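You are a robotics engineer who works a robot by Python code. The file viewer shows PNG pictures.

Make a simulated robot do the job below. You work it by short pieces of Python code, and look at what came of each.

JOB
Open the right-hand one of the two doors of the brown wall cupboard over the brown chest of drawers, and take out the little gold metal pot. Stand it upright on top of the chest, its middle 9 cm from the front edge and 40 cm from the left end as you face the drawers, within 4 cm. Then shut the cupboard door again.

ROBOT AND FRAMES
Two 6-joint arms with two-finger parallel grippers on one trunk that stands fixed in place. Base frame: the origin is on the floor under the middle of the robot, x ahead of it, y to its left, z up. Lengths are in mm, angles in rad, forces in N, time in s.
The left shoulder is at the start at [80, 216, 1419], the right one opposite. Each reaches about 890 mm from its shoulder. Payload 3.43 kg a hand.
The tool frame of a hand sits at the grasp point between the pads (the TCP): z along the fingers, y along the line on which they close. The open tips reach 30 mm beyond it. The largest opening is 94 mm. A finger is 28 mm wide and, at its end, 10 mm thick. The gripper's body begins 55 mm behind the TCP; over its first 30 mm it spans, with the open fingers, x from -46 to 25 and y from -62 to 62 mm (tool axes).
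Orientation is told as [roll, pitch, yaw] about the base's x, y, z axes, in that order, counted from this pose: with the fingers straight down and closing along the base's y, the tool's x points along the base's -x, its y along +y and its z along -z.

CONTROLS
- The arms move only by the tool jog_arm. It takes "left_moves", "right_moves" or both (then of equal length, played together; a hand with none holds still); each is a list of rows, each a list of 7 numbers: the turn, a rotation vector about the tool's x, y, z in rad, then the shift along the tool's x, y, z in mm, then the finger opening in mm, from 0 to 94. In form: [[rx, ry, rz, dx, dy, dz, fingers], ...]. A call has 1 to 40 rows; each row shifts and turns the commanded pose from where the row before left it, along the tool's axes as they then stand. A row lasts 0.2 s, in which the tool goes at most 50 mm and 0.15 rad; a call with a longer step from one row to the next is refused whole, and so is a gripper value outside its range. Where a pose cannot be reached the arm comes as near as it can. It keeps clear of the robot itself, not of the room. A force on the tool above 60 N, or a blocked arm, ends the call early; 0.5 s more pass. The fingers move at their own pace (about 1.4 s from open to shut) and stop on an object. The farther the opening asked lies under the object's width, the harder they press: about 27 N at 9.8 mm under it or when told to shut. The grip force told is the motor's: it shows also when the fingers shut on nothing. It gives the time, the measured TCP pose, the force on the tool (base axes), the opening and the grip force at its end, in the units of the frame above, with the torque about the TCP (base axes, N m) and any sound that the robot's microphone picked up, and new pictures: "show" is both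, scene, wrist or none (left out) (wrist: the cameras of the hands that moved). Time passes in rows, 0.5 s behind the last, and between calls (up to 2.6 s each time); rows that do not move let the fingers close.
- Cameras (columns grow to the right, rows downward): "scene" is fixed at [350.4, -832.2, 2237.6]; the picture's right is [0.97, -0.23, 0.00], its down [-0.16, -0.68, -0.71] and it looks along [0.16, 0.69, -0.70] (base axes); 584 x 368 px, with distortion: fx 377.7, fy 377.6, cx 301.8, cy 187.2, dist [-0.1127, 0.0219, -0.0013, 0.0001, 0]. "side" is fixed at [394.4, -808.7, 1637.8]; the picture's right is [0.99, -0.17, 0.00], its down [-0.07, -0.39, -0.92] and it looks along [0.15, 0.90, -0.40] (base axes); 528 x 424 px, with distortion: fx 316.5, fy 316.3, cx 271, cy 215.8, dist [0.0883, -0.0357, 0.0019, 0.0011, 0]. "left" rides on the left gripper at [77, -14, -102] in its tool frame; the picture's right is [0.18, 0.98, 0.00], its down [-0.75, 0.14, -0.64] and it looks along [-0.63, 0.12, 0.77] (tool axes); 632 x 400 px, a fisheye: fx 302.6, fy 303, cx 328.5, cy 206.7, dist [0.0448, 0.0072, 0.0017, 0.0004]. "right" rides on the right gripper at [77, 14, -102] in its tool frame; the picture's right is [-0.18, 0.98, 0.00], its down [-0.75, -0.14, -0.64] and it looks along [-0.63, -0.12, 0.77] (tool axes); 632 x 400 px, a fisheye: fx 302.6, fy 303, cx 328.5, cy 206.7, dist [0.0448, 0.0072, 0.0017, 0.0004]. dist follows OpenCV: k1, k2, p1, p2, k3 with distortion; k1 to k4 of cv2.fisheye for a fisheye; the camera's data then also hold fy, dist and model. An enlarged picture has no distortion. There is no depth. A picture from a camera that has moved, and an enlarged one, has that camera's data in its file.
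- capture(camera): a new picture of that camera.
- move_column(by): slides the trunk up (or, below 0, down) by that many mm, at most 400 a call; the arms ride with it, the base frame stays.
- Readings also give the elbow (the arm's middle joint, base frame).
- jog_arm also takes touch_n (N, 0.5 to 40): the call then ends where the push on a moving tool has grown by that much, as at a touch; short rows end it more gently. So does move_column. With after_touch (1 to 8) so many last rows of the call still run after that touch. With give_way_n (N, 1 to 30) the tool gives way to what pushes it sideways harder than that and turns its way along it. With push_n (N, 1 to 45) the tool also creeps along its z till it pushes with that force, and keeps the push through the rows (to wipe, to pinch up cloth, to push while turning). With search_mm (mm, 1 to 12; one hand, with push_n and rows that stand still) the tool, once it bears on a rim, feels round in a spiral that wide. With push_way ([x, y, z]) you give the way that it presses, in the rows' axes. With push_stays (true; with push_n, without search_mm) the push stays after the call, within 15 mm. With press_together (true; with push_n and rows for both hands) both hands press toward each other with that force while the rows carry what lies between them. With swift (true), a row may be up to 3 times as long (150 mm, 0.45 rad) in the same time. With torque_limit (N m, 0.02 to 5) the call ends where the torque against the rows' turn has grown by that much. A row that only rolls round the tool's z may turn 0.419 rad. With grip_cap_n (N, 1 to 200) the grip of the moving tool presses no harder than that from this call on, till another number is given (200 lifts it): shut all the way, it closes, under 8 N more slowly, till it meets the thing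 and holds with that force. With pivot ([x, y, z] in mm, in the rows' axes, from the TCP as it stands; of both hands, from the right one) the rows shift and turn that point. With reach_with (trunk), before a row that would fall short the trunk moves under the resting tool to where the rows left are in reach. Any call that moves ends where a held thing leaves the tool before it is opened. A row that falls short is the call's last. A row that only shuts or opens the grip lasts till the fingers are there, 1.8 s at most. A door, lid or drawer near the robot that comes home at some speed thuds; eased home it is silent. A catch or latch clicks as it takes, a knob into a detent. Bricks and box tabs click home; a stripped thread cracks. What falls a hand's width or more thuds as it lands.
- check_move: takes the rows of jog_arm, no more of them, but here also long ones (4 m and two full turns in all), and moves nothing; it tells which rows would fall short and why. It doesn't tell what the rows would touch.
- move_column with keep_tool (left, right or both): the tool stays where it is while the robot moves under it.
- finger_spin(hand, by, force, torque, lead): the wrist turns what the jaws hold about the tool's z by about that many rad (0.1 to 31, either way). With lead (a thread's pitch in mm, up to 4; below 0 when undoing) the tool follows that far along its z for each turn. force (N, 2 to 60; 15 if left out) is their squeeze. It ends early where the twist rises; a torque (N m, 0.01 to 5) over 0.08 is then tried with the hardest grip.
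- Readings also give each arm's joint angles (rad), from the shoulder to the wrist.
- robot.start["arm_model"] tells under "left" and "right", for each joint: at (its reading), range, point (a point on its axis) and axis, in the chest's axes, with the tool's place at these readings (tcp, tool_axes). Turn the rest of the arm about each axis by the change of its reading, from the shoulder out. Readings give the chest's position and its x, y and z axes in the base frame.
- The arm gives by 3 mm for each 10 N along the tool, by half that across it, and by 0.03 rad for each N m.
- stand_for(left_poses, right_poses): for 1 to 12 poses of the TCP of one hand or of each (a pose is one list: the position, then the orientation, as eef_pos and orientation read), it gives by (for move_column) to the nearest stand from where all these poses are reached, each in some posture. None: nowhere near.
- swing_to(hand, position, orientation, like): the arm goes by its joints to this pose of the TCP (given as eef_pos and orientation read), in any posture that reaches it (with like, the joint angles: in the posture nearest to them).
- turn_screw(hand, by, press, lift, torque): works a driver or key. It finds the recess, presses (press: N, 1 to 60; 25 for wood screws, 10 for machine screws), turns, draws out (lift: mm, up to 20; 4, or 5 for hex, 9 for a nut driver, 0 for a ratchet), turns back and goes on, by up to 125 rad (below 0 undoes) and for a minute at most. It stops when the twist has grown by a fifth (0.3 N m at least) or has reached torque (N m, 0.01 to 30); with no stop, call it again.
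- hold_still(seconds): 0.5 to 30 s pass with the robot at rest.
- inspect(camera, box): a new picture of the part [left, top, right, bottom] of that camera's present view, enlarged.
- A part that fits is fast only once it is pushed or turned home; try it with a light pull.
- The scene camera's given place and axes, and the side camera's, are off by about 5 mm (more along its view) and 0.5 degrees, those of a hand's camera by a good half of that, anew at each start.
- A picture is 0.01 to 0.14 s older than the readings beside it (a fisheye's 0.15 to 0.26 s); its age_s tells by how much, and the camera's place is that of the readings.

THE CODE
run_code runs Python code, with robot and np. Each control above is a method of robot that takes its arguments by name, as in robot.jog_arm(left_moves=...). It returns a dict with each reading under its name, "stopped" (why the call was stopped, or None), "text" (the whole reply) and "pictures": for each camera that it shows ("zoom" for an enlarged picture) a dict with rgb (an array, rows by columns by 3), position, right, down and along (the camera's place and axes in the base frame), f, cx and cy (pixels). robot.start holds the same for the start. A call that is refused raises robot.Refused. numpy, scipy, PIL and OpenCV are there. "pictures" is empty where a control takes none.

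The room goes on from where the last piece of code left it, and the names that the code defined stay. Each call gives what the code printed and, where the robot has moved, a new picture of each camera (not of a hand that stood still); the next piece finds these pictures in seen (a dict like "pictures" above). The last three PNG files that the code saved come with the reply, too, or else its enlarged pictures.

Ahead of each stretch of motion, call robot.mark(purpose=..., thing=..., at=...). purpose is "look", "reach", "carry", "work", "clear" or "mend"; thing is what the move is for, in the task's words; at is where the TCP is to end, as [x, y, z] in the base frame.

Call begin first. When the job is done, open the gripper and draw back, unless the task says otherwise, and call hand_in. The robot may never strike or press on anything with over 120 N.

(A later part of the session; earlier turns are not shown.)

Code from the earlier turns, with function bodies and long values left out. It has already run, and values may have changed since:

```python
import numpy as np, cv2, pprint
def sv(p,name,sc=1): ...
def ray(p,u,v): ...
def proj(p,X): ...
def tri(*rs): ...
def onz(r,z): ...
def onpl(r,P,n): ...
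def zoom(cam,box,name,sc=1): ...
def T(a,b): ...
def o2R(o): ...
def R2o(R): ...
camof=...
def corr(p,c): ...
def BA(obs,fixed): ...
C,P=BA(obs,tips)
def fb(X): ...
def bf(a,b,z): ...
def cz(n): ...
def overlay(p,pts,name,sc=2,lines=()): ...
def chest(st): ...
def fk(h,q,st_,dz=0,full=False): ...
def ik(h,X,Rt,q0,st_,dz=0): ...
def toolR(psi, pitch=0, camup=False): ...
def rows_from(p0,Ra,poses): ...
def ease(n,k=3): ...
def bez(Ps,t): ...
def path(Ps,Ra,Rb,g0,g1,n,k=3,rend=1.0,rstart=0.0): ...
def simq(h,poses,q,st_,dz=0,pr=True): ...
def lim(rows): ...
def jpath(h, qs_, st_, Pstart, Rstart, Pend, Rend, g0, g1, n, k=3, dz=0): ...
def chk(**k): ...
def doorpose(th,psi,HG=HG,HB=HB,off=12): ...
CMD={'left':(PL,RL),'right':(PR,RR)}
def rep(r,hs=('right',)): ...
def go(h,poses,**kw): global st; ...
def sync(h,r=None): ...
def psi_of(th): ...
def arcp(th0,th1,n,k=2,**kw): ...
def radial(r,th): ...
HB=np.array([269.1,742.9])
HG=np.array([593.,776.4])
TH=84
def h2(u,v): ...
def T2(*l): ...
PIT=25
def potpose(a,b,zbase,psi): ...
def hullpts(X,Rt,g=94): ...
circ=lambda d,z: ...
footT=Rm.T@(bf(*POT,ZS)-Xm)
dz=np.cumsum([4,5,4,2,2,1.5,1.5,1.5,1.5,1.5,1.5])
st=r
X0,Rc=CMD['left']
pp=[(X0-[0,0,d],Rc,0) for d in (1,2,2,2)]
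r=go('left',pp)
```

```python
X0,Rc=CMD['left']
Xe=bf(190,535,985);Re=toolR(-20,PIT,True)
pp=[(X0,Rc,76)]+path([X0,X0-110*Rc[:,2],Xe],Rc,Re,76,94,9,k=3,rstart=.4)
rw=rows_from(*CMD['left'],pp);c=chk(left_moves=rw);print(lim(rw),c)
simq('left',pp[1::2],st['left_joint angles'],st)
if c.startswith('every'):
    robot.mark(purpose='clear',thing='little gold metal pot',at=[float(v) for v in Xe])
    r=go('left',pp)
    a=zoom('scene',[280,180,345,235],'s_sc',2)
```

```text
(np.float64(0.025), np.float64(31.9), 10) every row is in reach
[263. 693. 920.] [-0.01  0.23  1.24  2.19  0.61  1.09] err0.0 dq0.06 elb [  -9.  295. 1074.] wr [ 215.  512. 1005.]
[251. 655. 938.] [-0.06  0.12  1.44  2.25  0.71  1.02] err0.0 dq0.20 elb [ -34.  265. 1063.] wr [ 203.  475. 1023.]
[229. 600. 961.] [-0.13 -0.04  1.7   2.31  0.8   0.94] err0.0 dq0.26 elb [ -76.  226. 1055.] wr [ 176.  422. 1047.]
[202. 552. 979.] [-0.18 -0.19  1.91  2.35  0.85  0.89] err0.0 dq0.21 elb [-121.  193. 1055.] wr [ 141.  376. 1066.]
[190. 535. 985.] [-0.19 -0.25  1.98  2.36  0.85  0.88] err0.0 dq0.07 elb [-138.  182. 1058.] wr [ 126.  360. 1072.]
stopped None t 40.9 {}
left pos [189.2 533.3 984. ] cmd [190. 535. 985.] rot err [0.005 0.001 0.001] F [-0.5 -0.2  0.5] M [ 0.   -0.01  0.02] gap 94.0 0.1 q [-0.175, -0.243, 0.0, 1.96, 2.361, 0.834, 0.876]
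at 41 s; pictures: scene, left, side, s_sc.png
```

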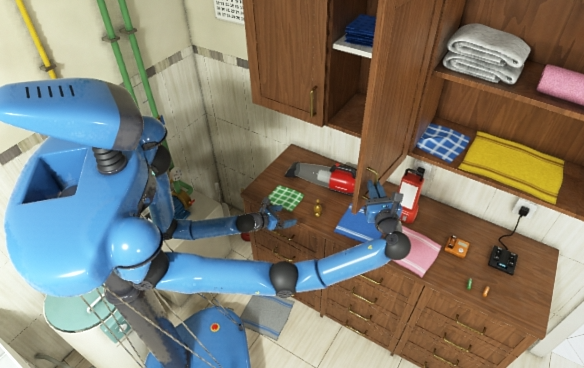

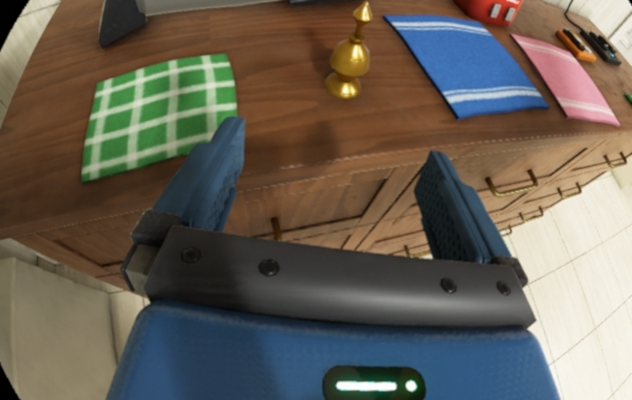

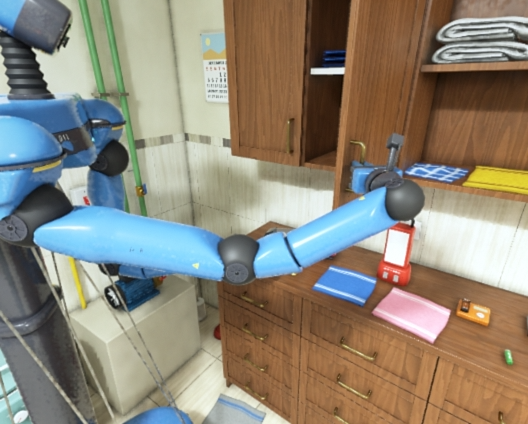

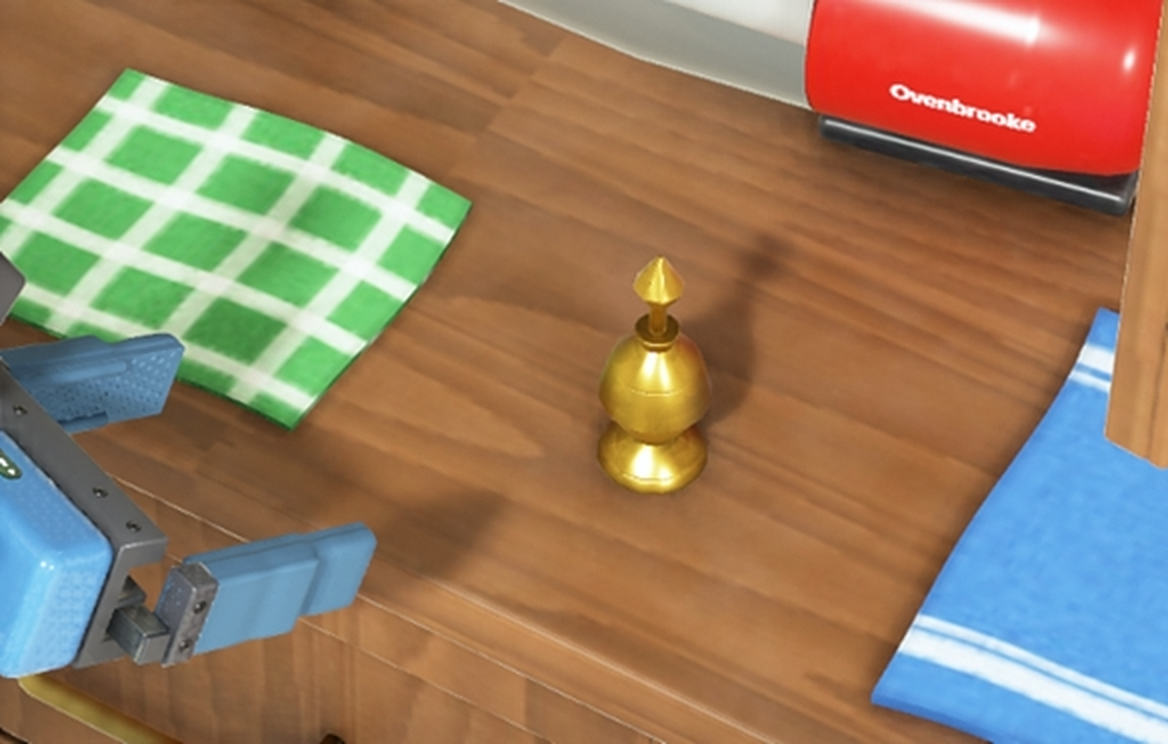

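```python
print('pot foot from scene camera',fb(onz(ray(cz('s_sc'),*h2(653,457)),881.5)).round(1))
ths=list(TH+(4-TH)*np.cumsum(w:=np.r_[.2,.5,.8,np.ones(15),.8,.6,.45])/w.sum())+[2.7,1.7,1.0,.45,0.0,0.0,0.0]
pp=[(*doorpose(t,psi_of(t),HG=HG,HB=HB),0) for t in ths]
rw=rows_from(*CMD['right'],pp);c=chk(right_moves=rw);print(lim(rw),c)
if c.startswith('every'):
    robot.mark(purpose='work',thing='right-hand cupboard door',at=[float(v) for v in pp[-1][0]])
    r=go('right',pp);radial(r,0);print(r['text'])
    a=zoom('side',[280,140,335,180],'e_sd',2)
```

```text
pot foot from scene camera [266.9 701.9 881.5]
(np.float64(0.029), np.float64(25.0), 28) every row is in reach
stopped None t 46.6 {'heard': 'click'}
right pos [ 271.6  728.7 1441.1] cmd [ 270.8  731.  1440. ] rot err [ 0.011  0.001 -0.003] F [ 0.4 -7.  -3.6] M [ 0.06  0.23 -0.05] gap 10.0 26.8 q [-0.648, 1.145, 0.0, 0.972, -2.639, 0.602, -0.426]
bar [270.  740.6] R 325.0 R0 325.6 F radial(out) 0.4 F tang(open) 7.0
clock: 46.6
left_eef_pos: [510.6, 241.9, 984.6]
left_orientation: [0.008, 1.134, -2.708]
left_wrist_force: [0.4, 0.3, -0.4]
left_mean force: [0.23, -0.26, -0.25]
left_moment: [-0.01, -0.03, 0.02]
left_finger_gap: 94.0
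left_grasp_force: 0.0
left_joint angles: [-0.166, -0.243, 0.0, 1.962, 2.382, 0.824, 0.859]
left_elbow: [28.3, 224.5, 1060.6]
right_eef_pos: [707.6, 322.7, 1441.1]
right_orientation: [3.081, 1.56, 0.861]
right_wrist_force: [-4.7, -5.2, -3.6]
right_mean force: [-3.22, -4.89, -4.76]
right_moment: [0.21, 0.12, -0.05]
right_finger_gap: 10.0
right_grasp_force: 26.8
right_joint angles: [-0.648, 1.145, 0.0, 0.972, -2.639, 0.602, -0.426]
right_elbow: [355.6, -7.4, 1305.7]
right joints allow a turn about the tool's z of: [3.316, -2.618]
trunk travel left (down, up): [-750.0, 90.0]
chest position: [-3.5, -7.4, 1419.5]
chest axes: [[1.0, -0.0004, 0.0027], [0.0004, 1.0, 0.0059], [-0.0027, -0.0059, 1.0]]
heard: click
at 47 s; pictures: scene, right, side, e_sd.png
```

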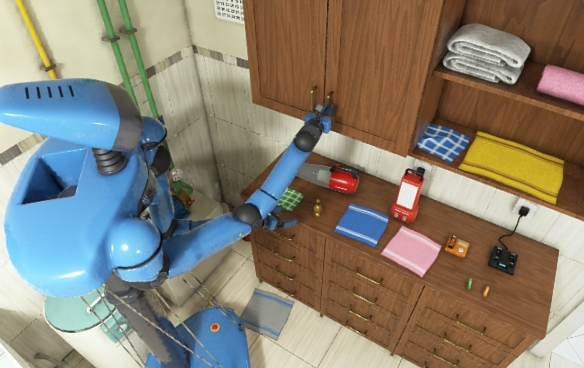

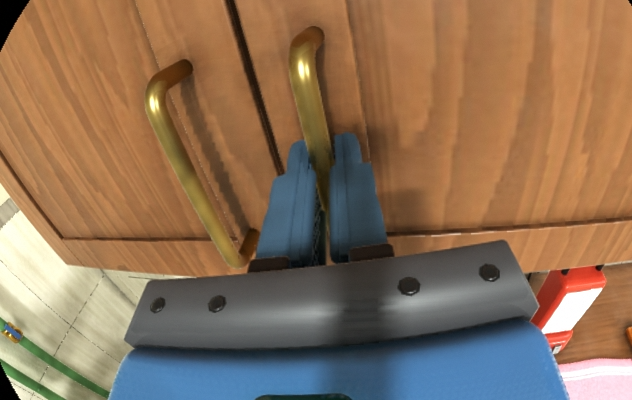

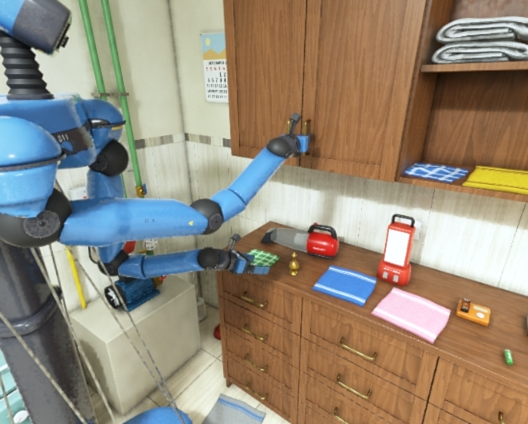

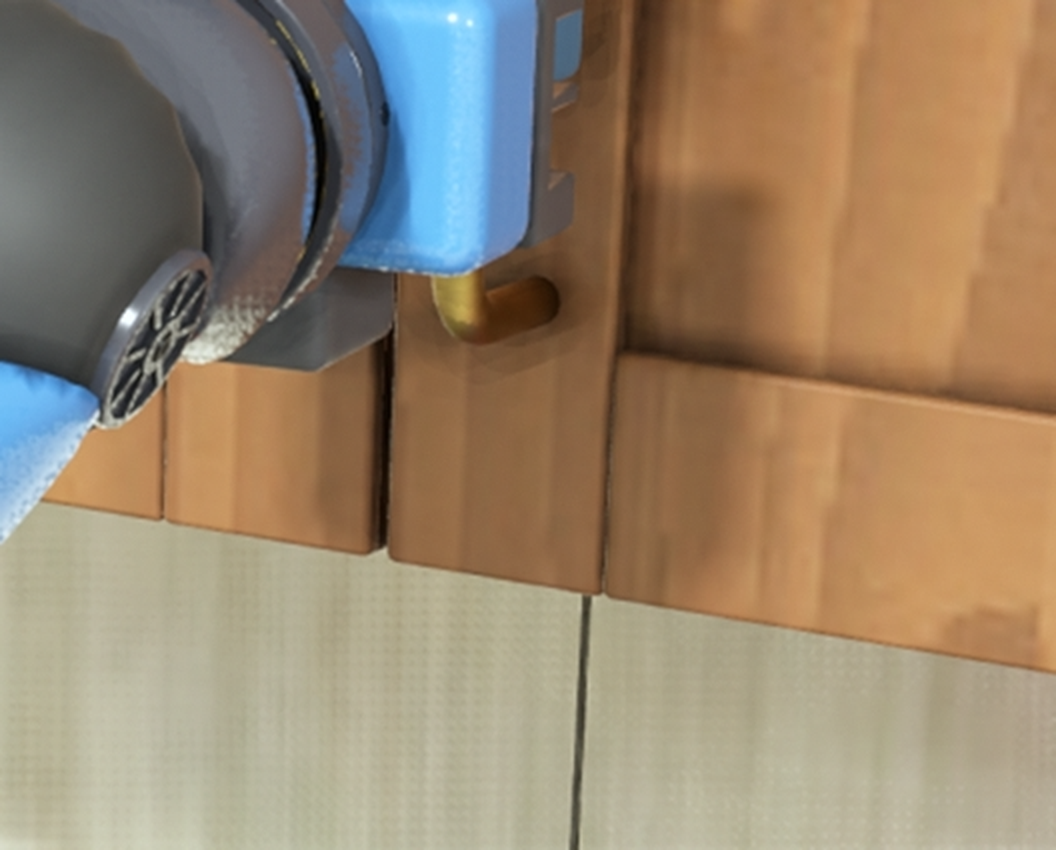

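```python
X0,Rc=CMD['right']
Xe=bf(320,550,1380);Re=toolR(12,0,True)
pp=[(X0,Rc,40)]+path([X0,X0-110*Rc[:,2],Xe],Rc,Re,40,40,9,k=3,rstart=.3)
pp=[(X,Rt,40 if i<4 else 94) for i,(X,Rt,g) in enumerate(pp)]
rw=rows_from(*CMD['right'],pp);c=chk(right_moves=rw);print(lim(rw),c,[fb(x[0]).round() for x in pp])
if c.startswith('every'):
    robot.mark(purpose='clear',thing='handle of the right-hand cupboard door',at=[float(v) for v in Xe])
    r=go('right',pp)
    a=zoom('side',[265,105,335,175],'f_sd');b=zoom('side',[195,205,335,300],'f2_sd',2);c=zoom('scene',[280,180,345,235],'s_sc',2)
    camof['f2_sd']='sd'
```

```text
(np.float64(0.017), np.float64(33.5), 10) every row is in reach [array([ 271.,  731., 1440.]), array([ 272.,  725., 1440.]), array([ 274.,  709., 1439.]), array([ 279.,  682., 1437.]), array([ 286.,  649., 1430.]), array([ 294.,  618., 1420.]), array([ 304.,  589., 1407.]), array([ 313.,  567., 1393.]), array([ 318.,  554., 1383.]), array([ 320.,  550., 1380.])]
stopped None t 50.4 {}
right pos [ 319.2  550.2 1380.9] cmd [ 320.  550. 1380.] rot err [ 0.011 -0.003 -0.009] F [ 0.3  0.3 -0.4] M [-0.01  0.01 -0.02] gap 93.8 0.0 q [-0.469, 0.649, 0.0, 1.815, -2.512, 0.99, -0.382]
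at 50 s; pictures: scene, right, side, f_sd.png, f2_sd.png, s_sc.png
```

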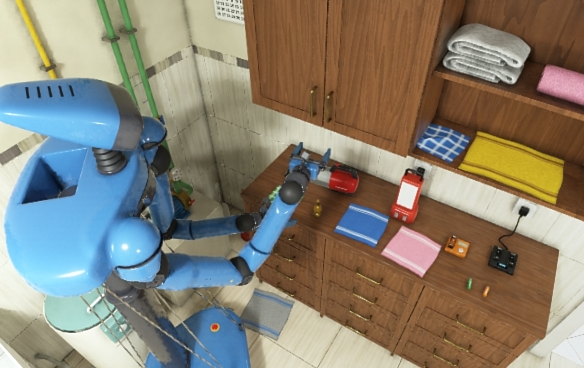

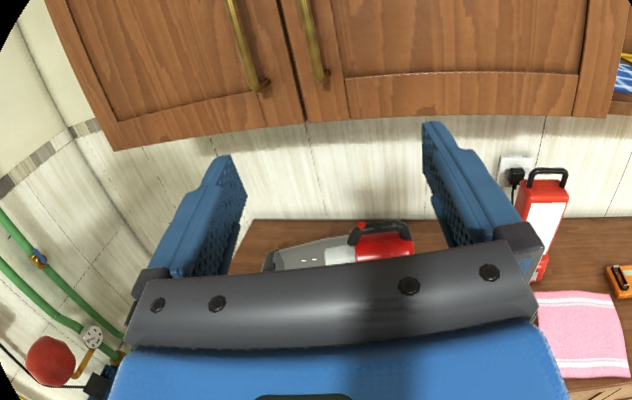

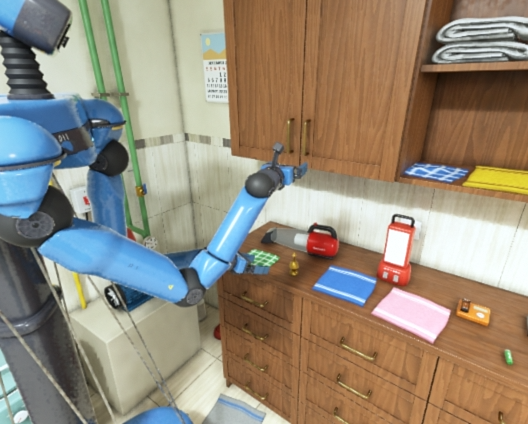

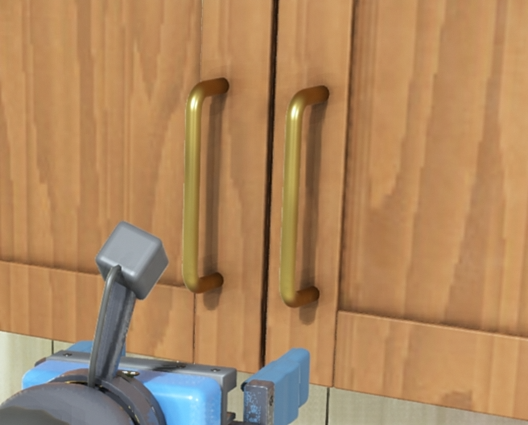

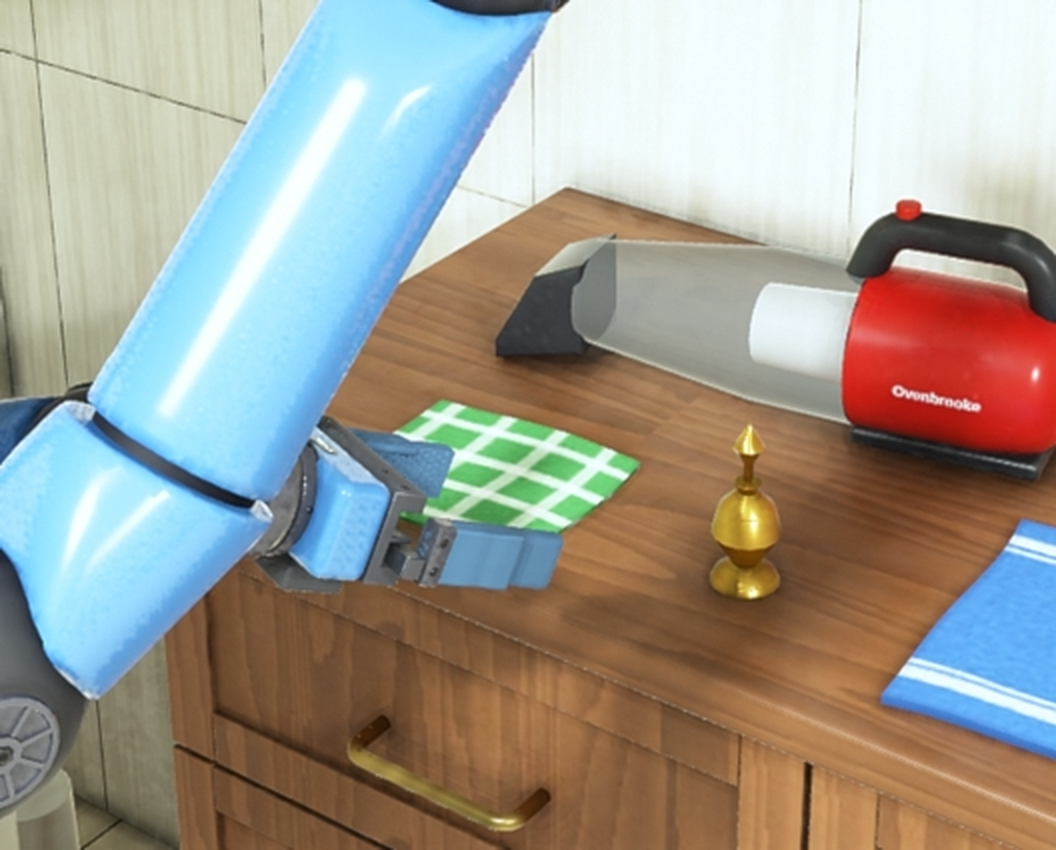

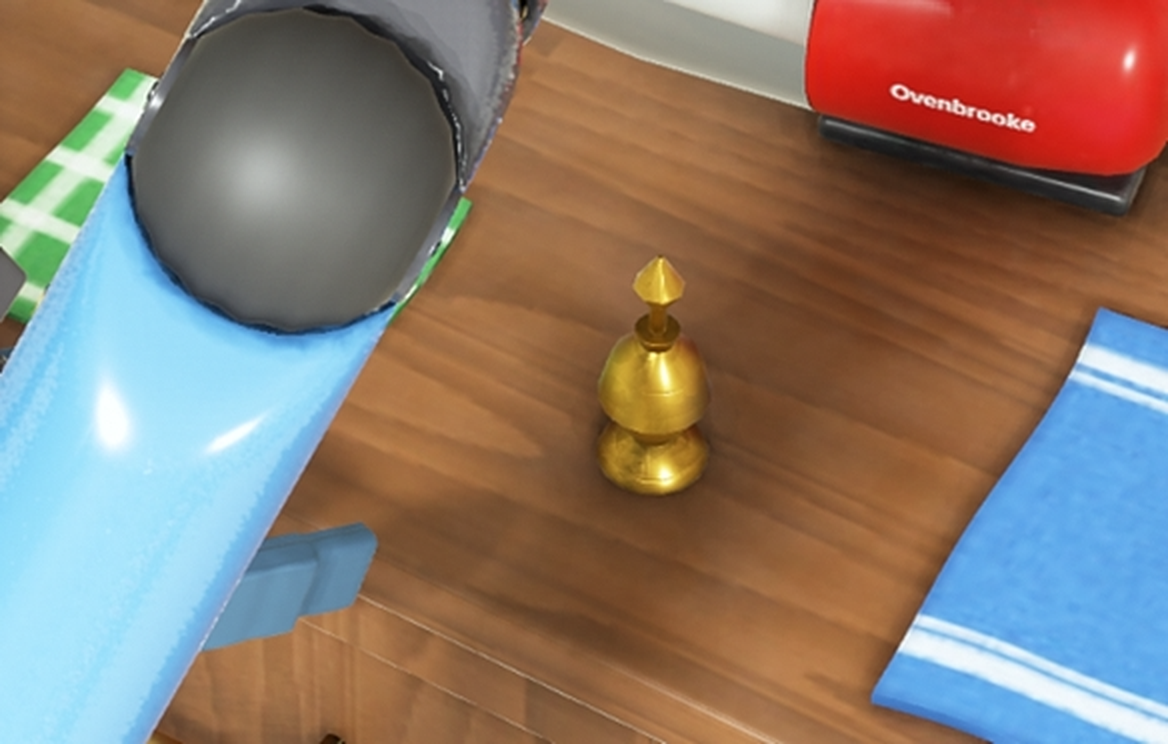

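```python
tp=T2(('s_sc',660,255),('f2_sd',751,424));ft=T2(('s_sc',653,457),('f2_sd',745,578));print(tp,ft)
e1=fb(onz(ray(cz('s_sc'),*h2(600,700)),879));print('front edge',e1.round(1))
print('from left end',(ft[0][0]-fb(P['chFL'])[0]).round(1),'from front',(ft[0][1]-fb(P['chFL'])[1]).round(1))
```

```text
(array([264.6, 706.6, 979.4]), [0.6, 0.6]) (array([268.3, 700. , 884.2]), [0.3, 0.3])
front edge [305.5 600.5 879. ]
from left end 400.0 from front 83.9
at 50 s; pictures: none, as the robot has not moved
```

Request:
hand_in()

```text
Handed in.
```

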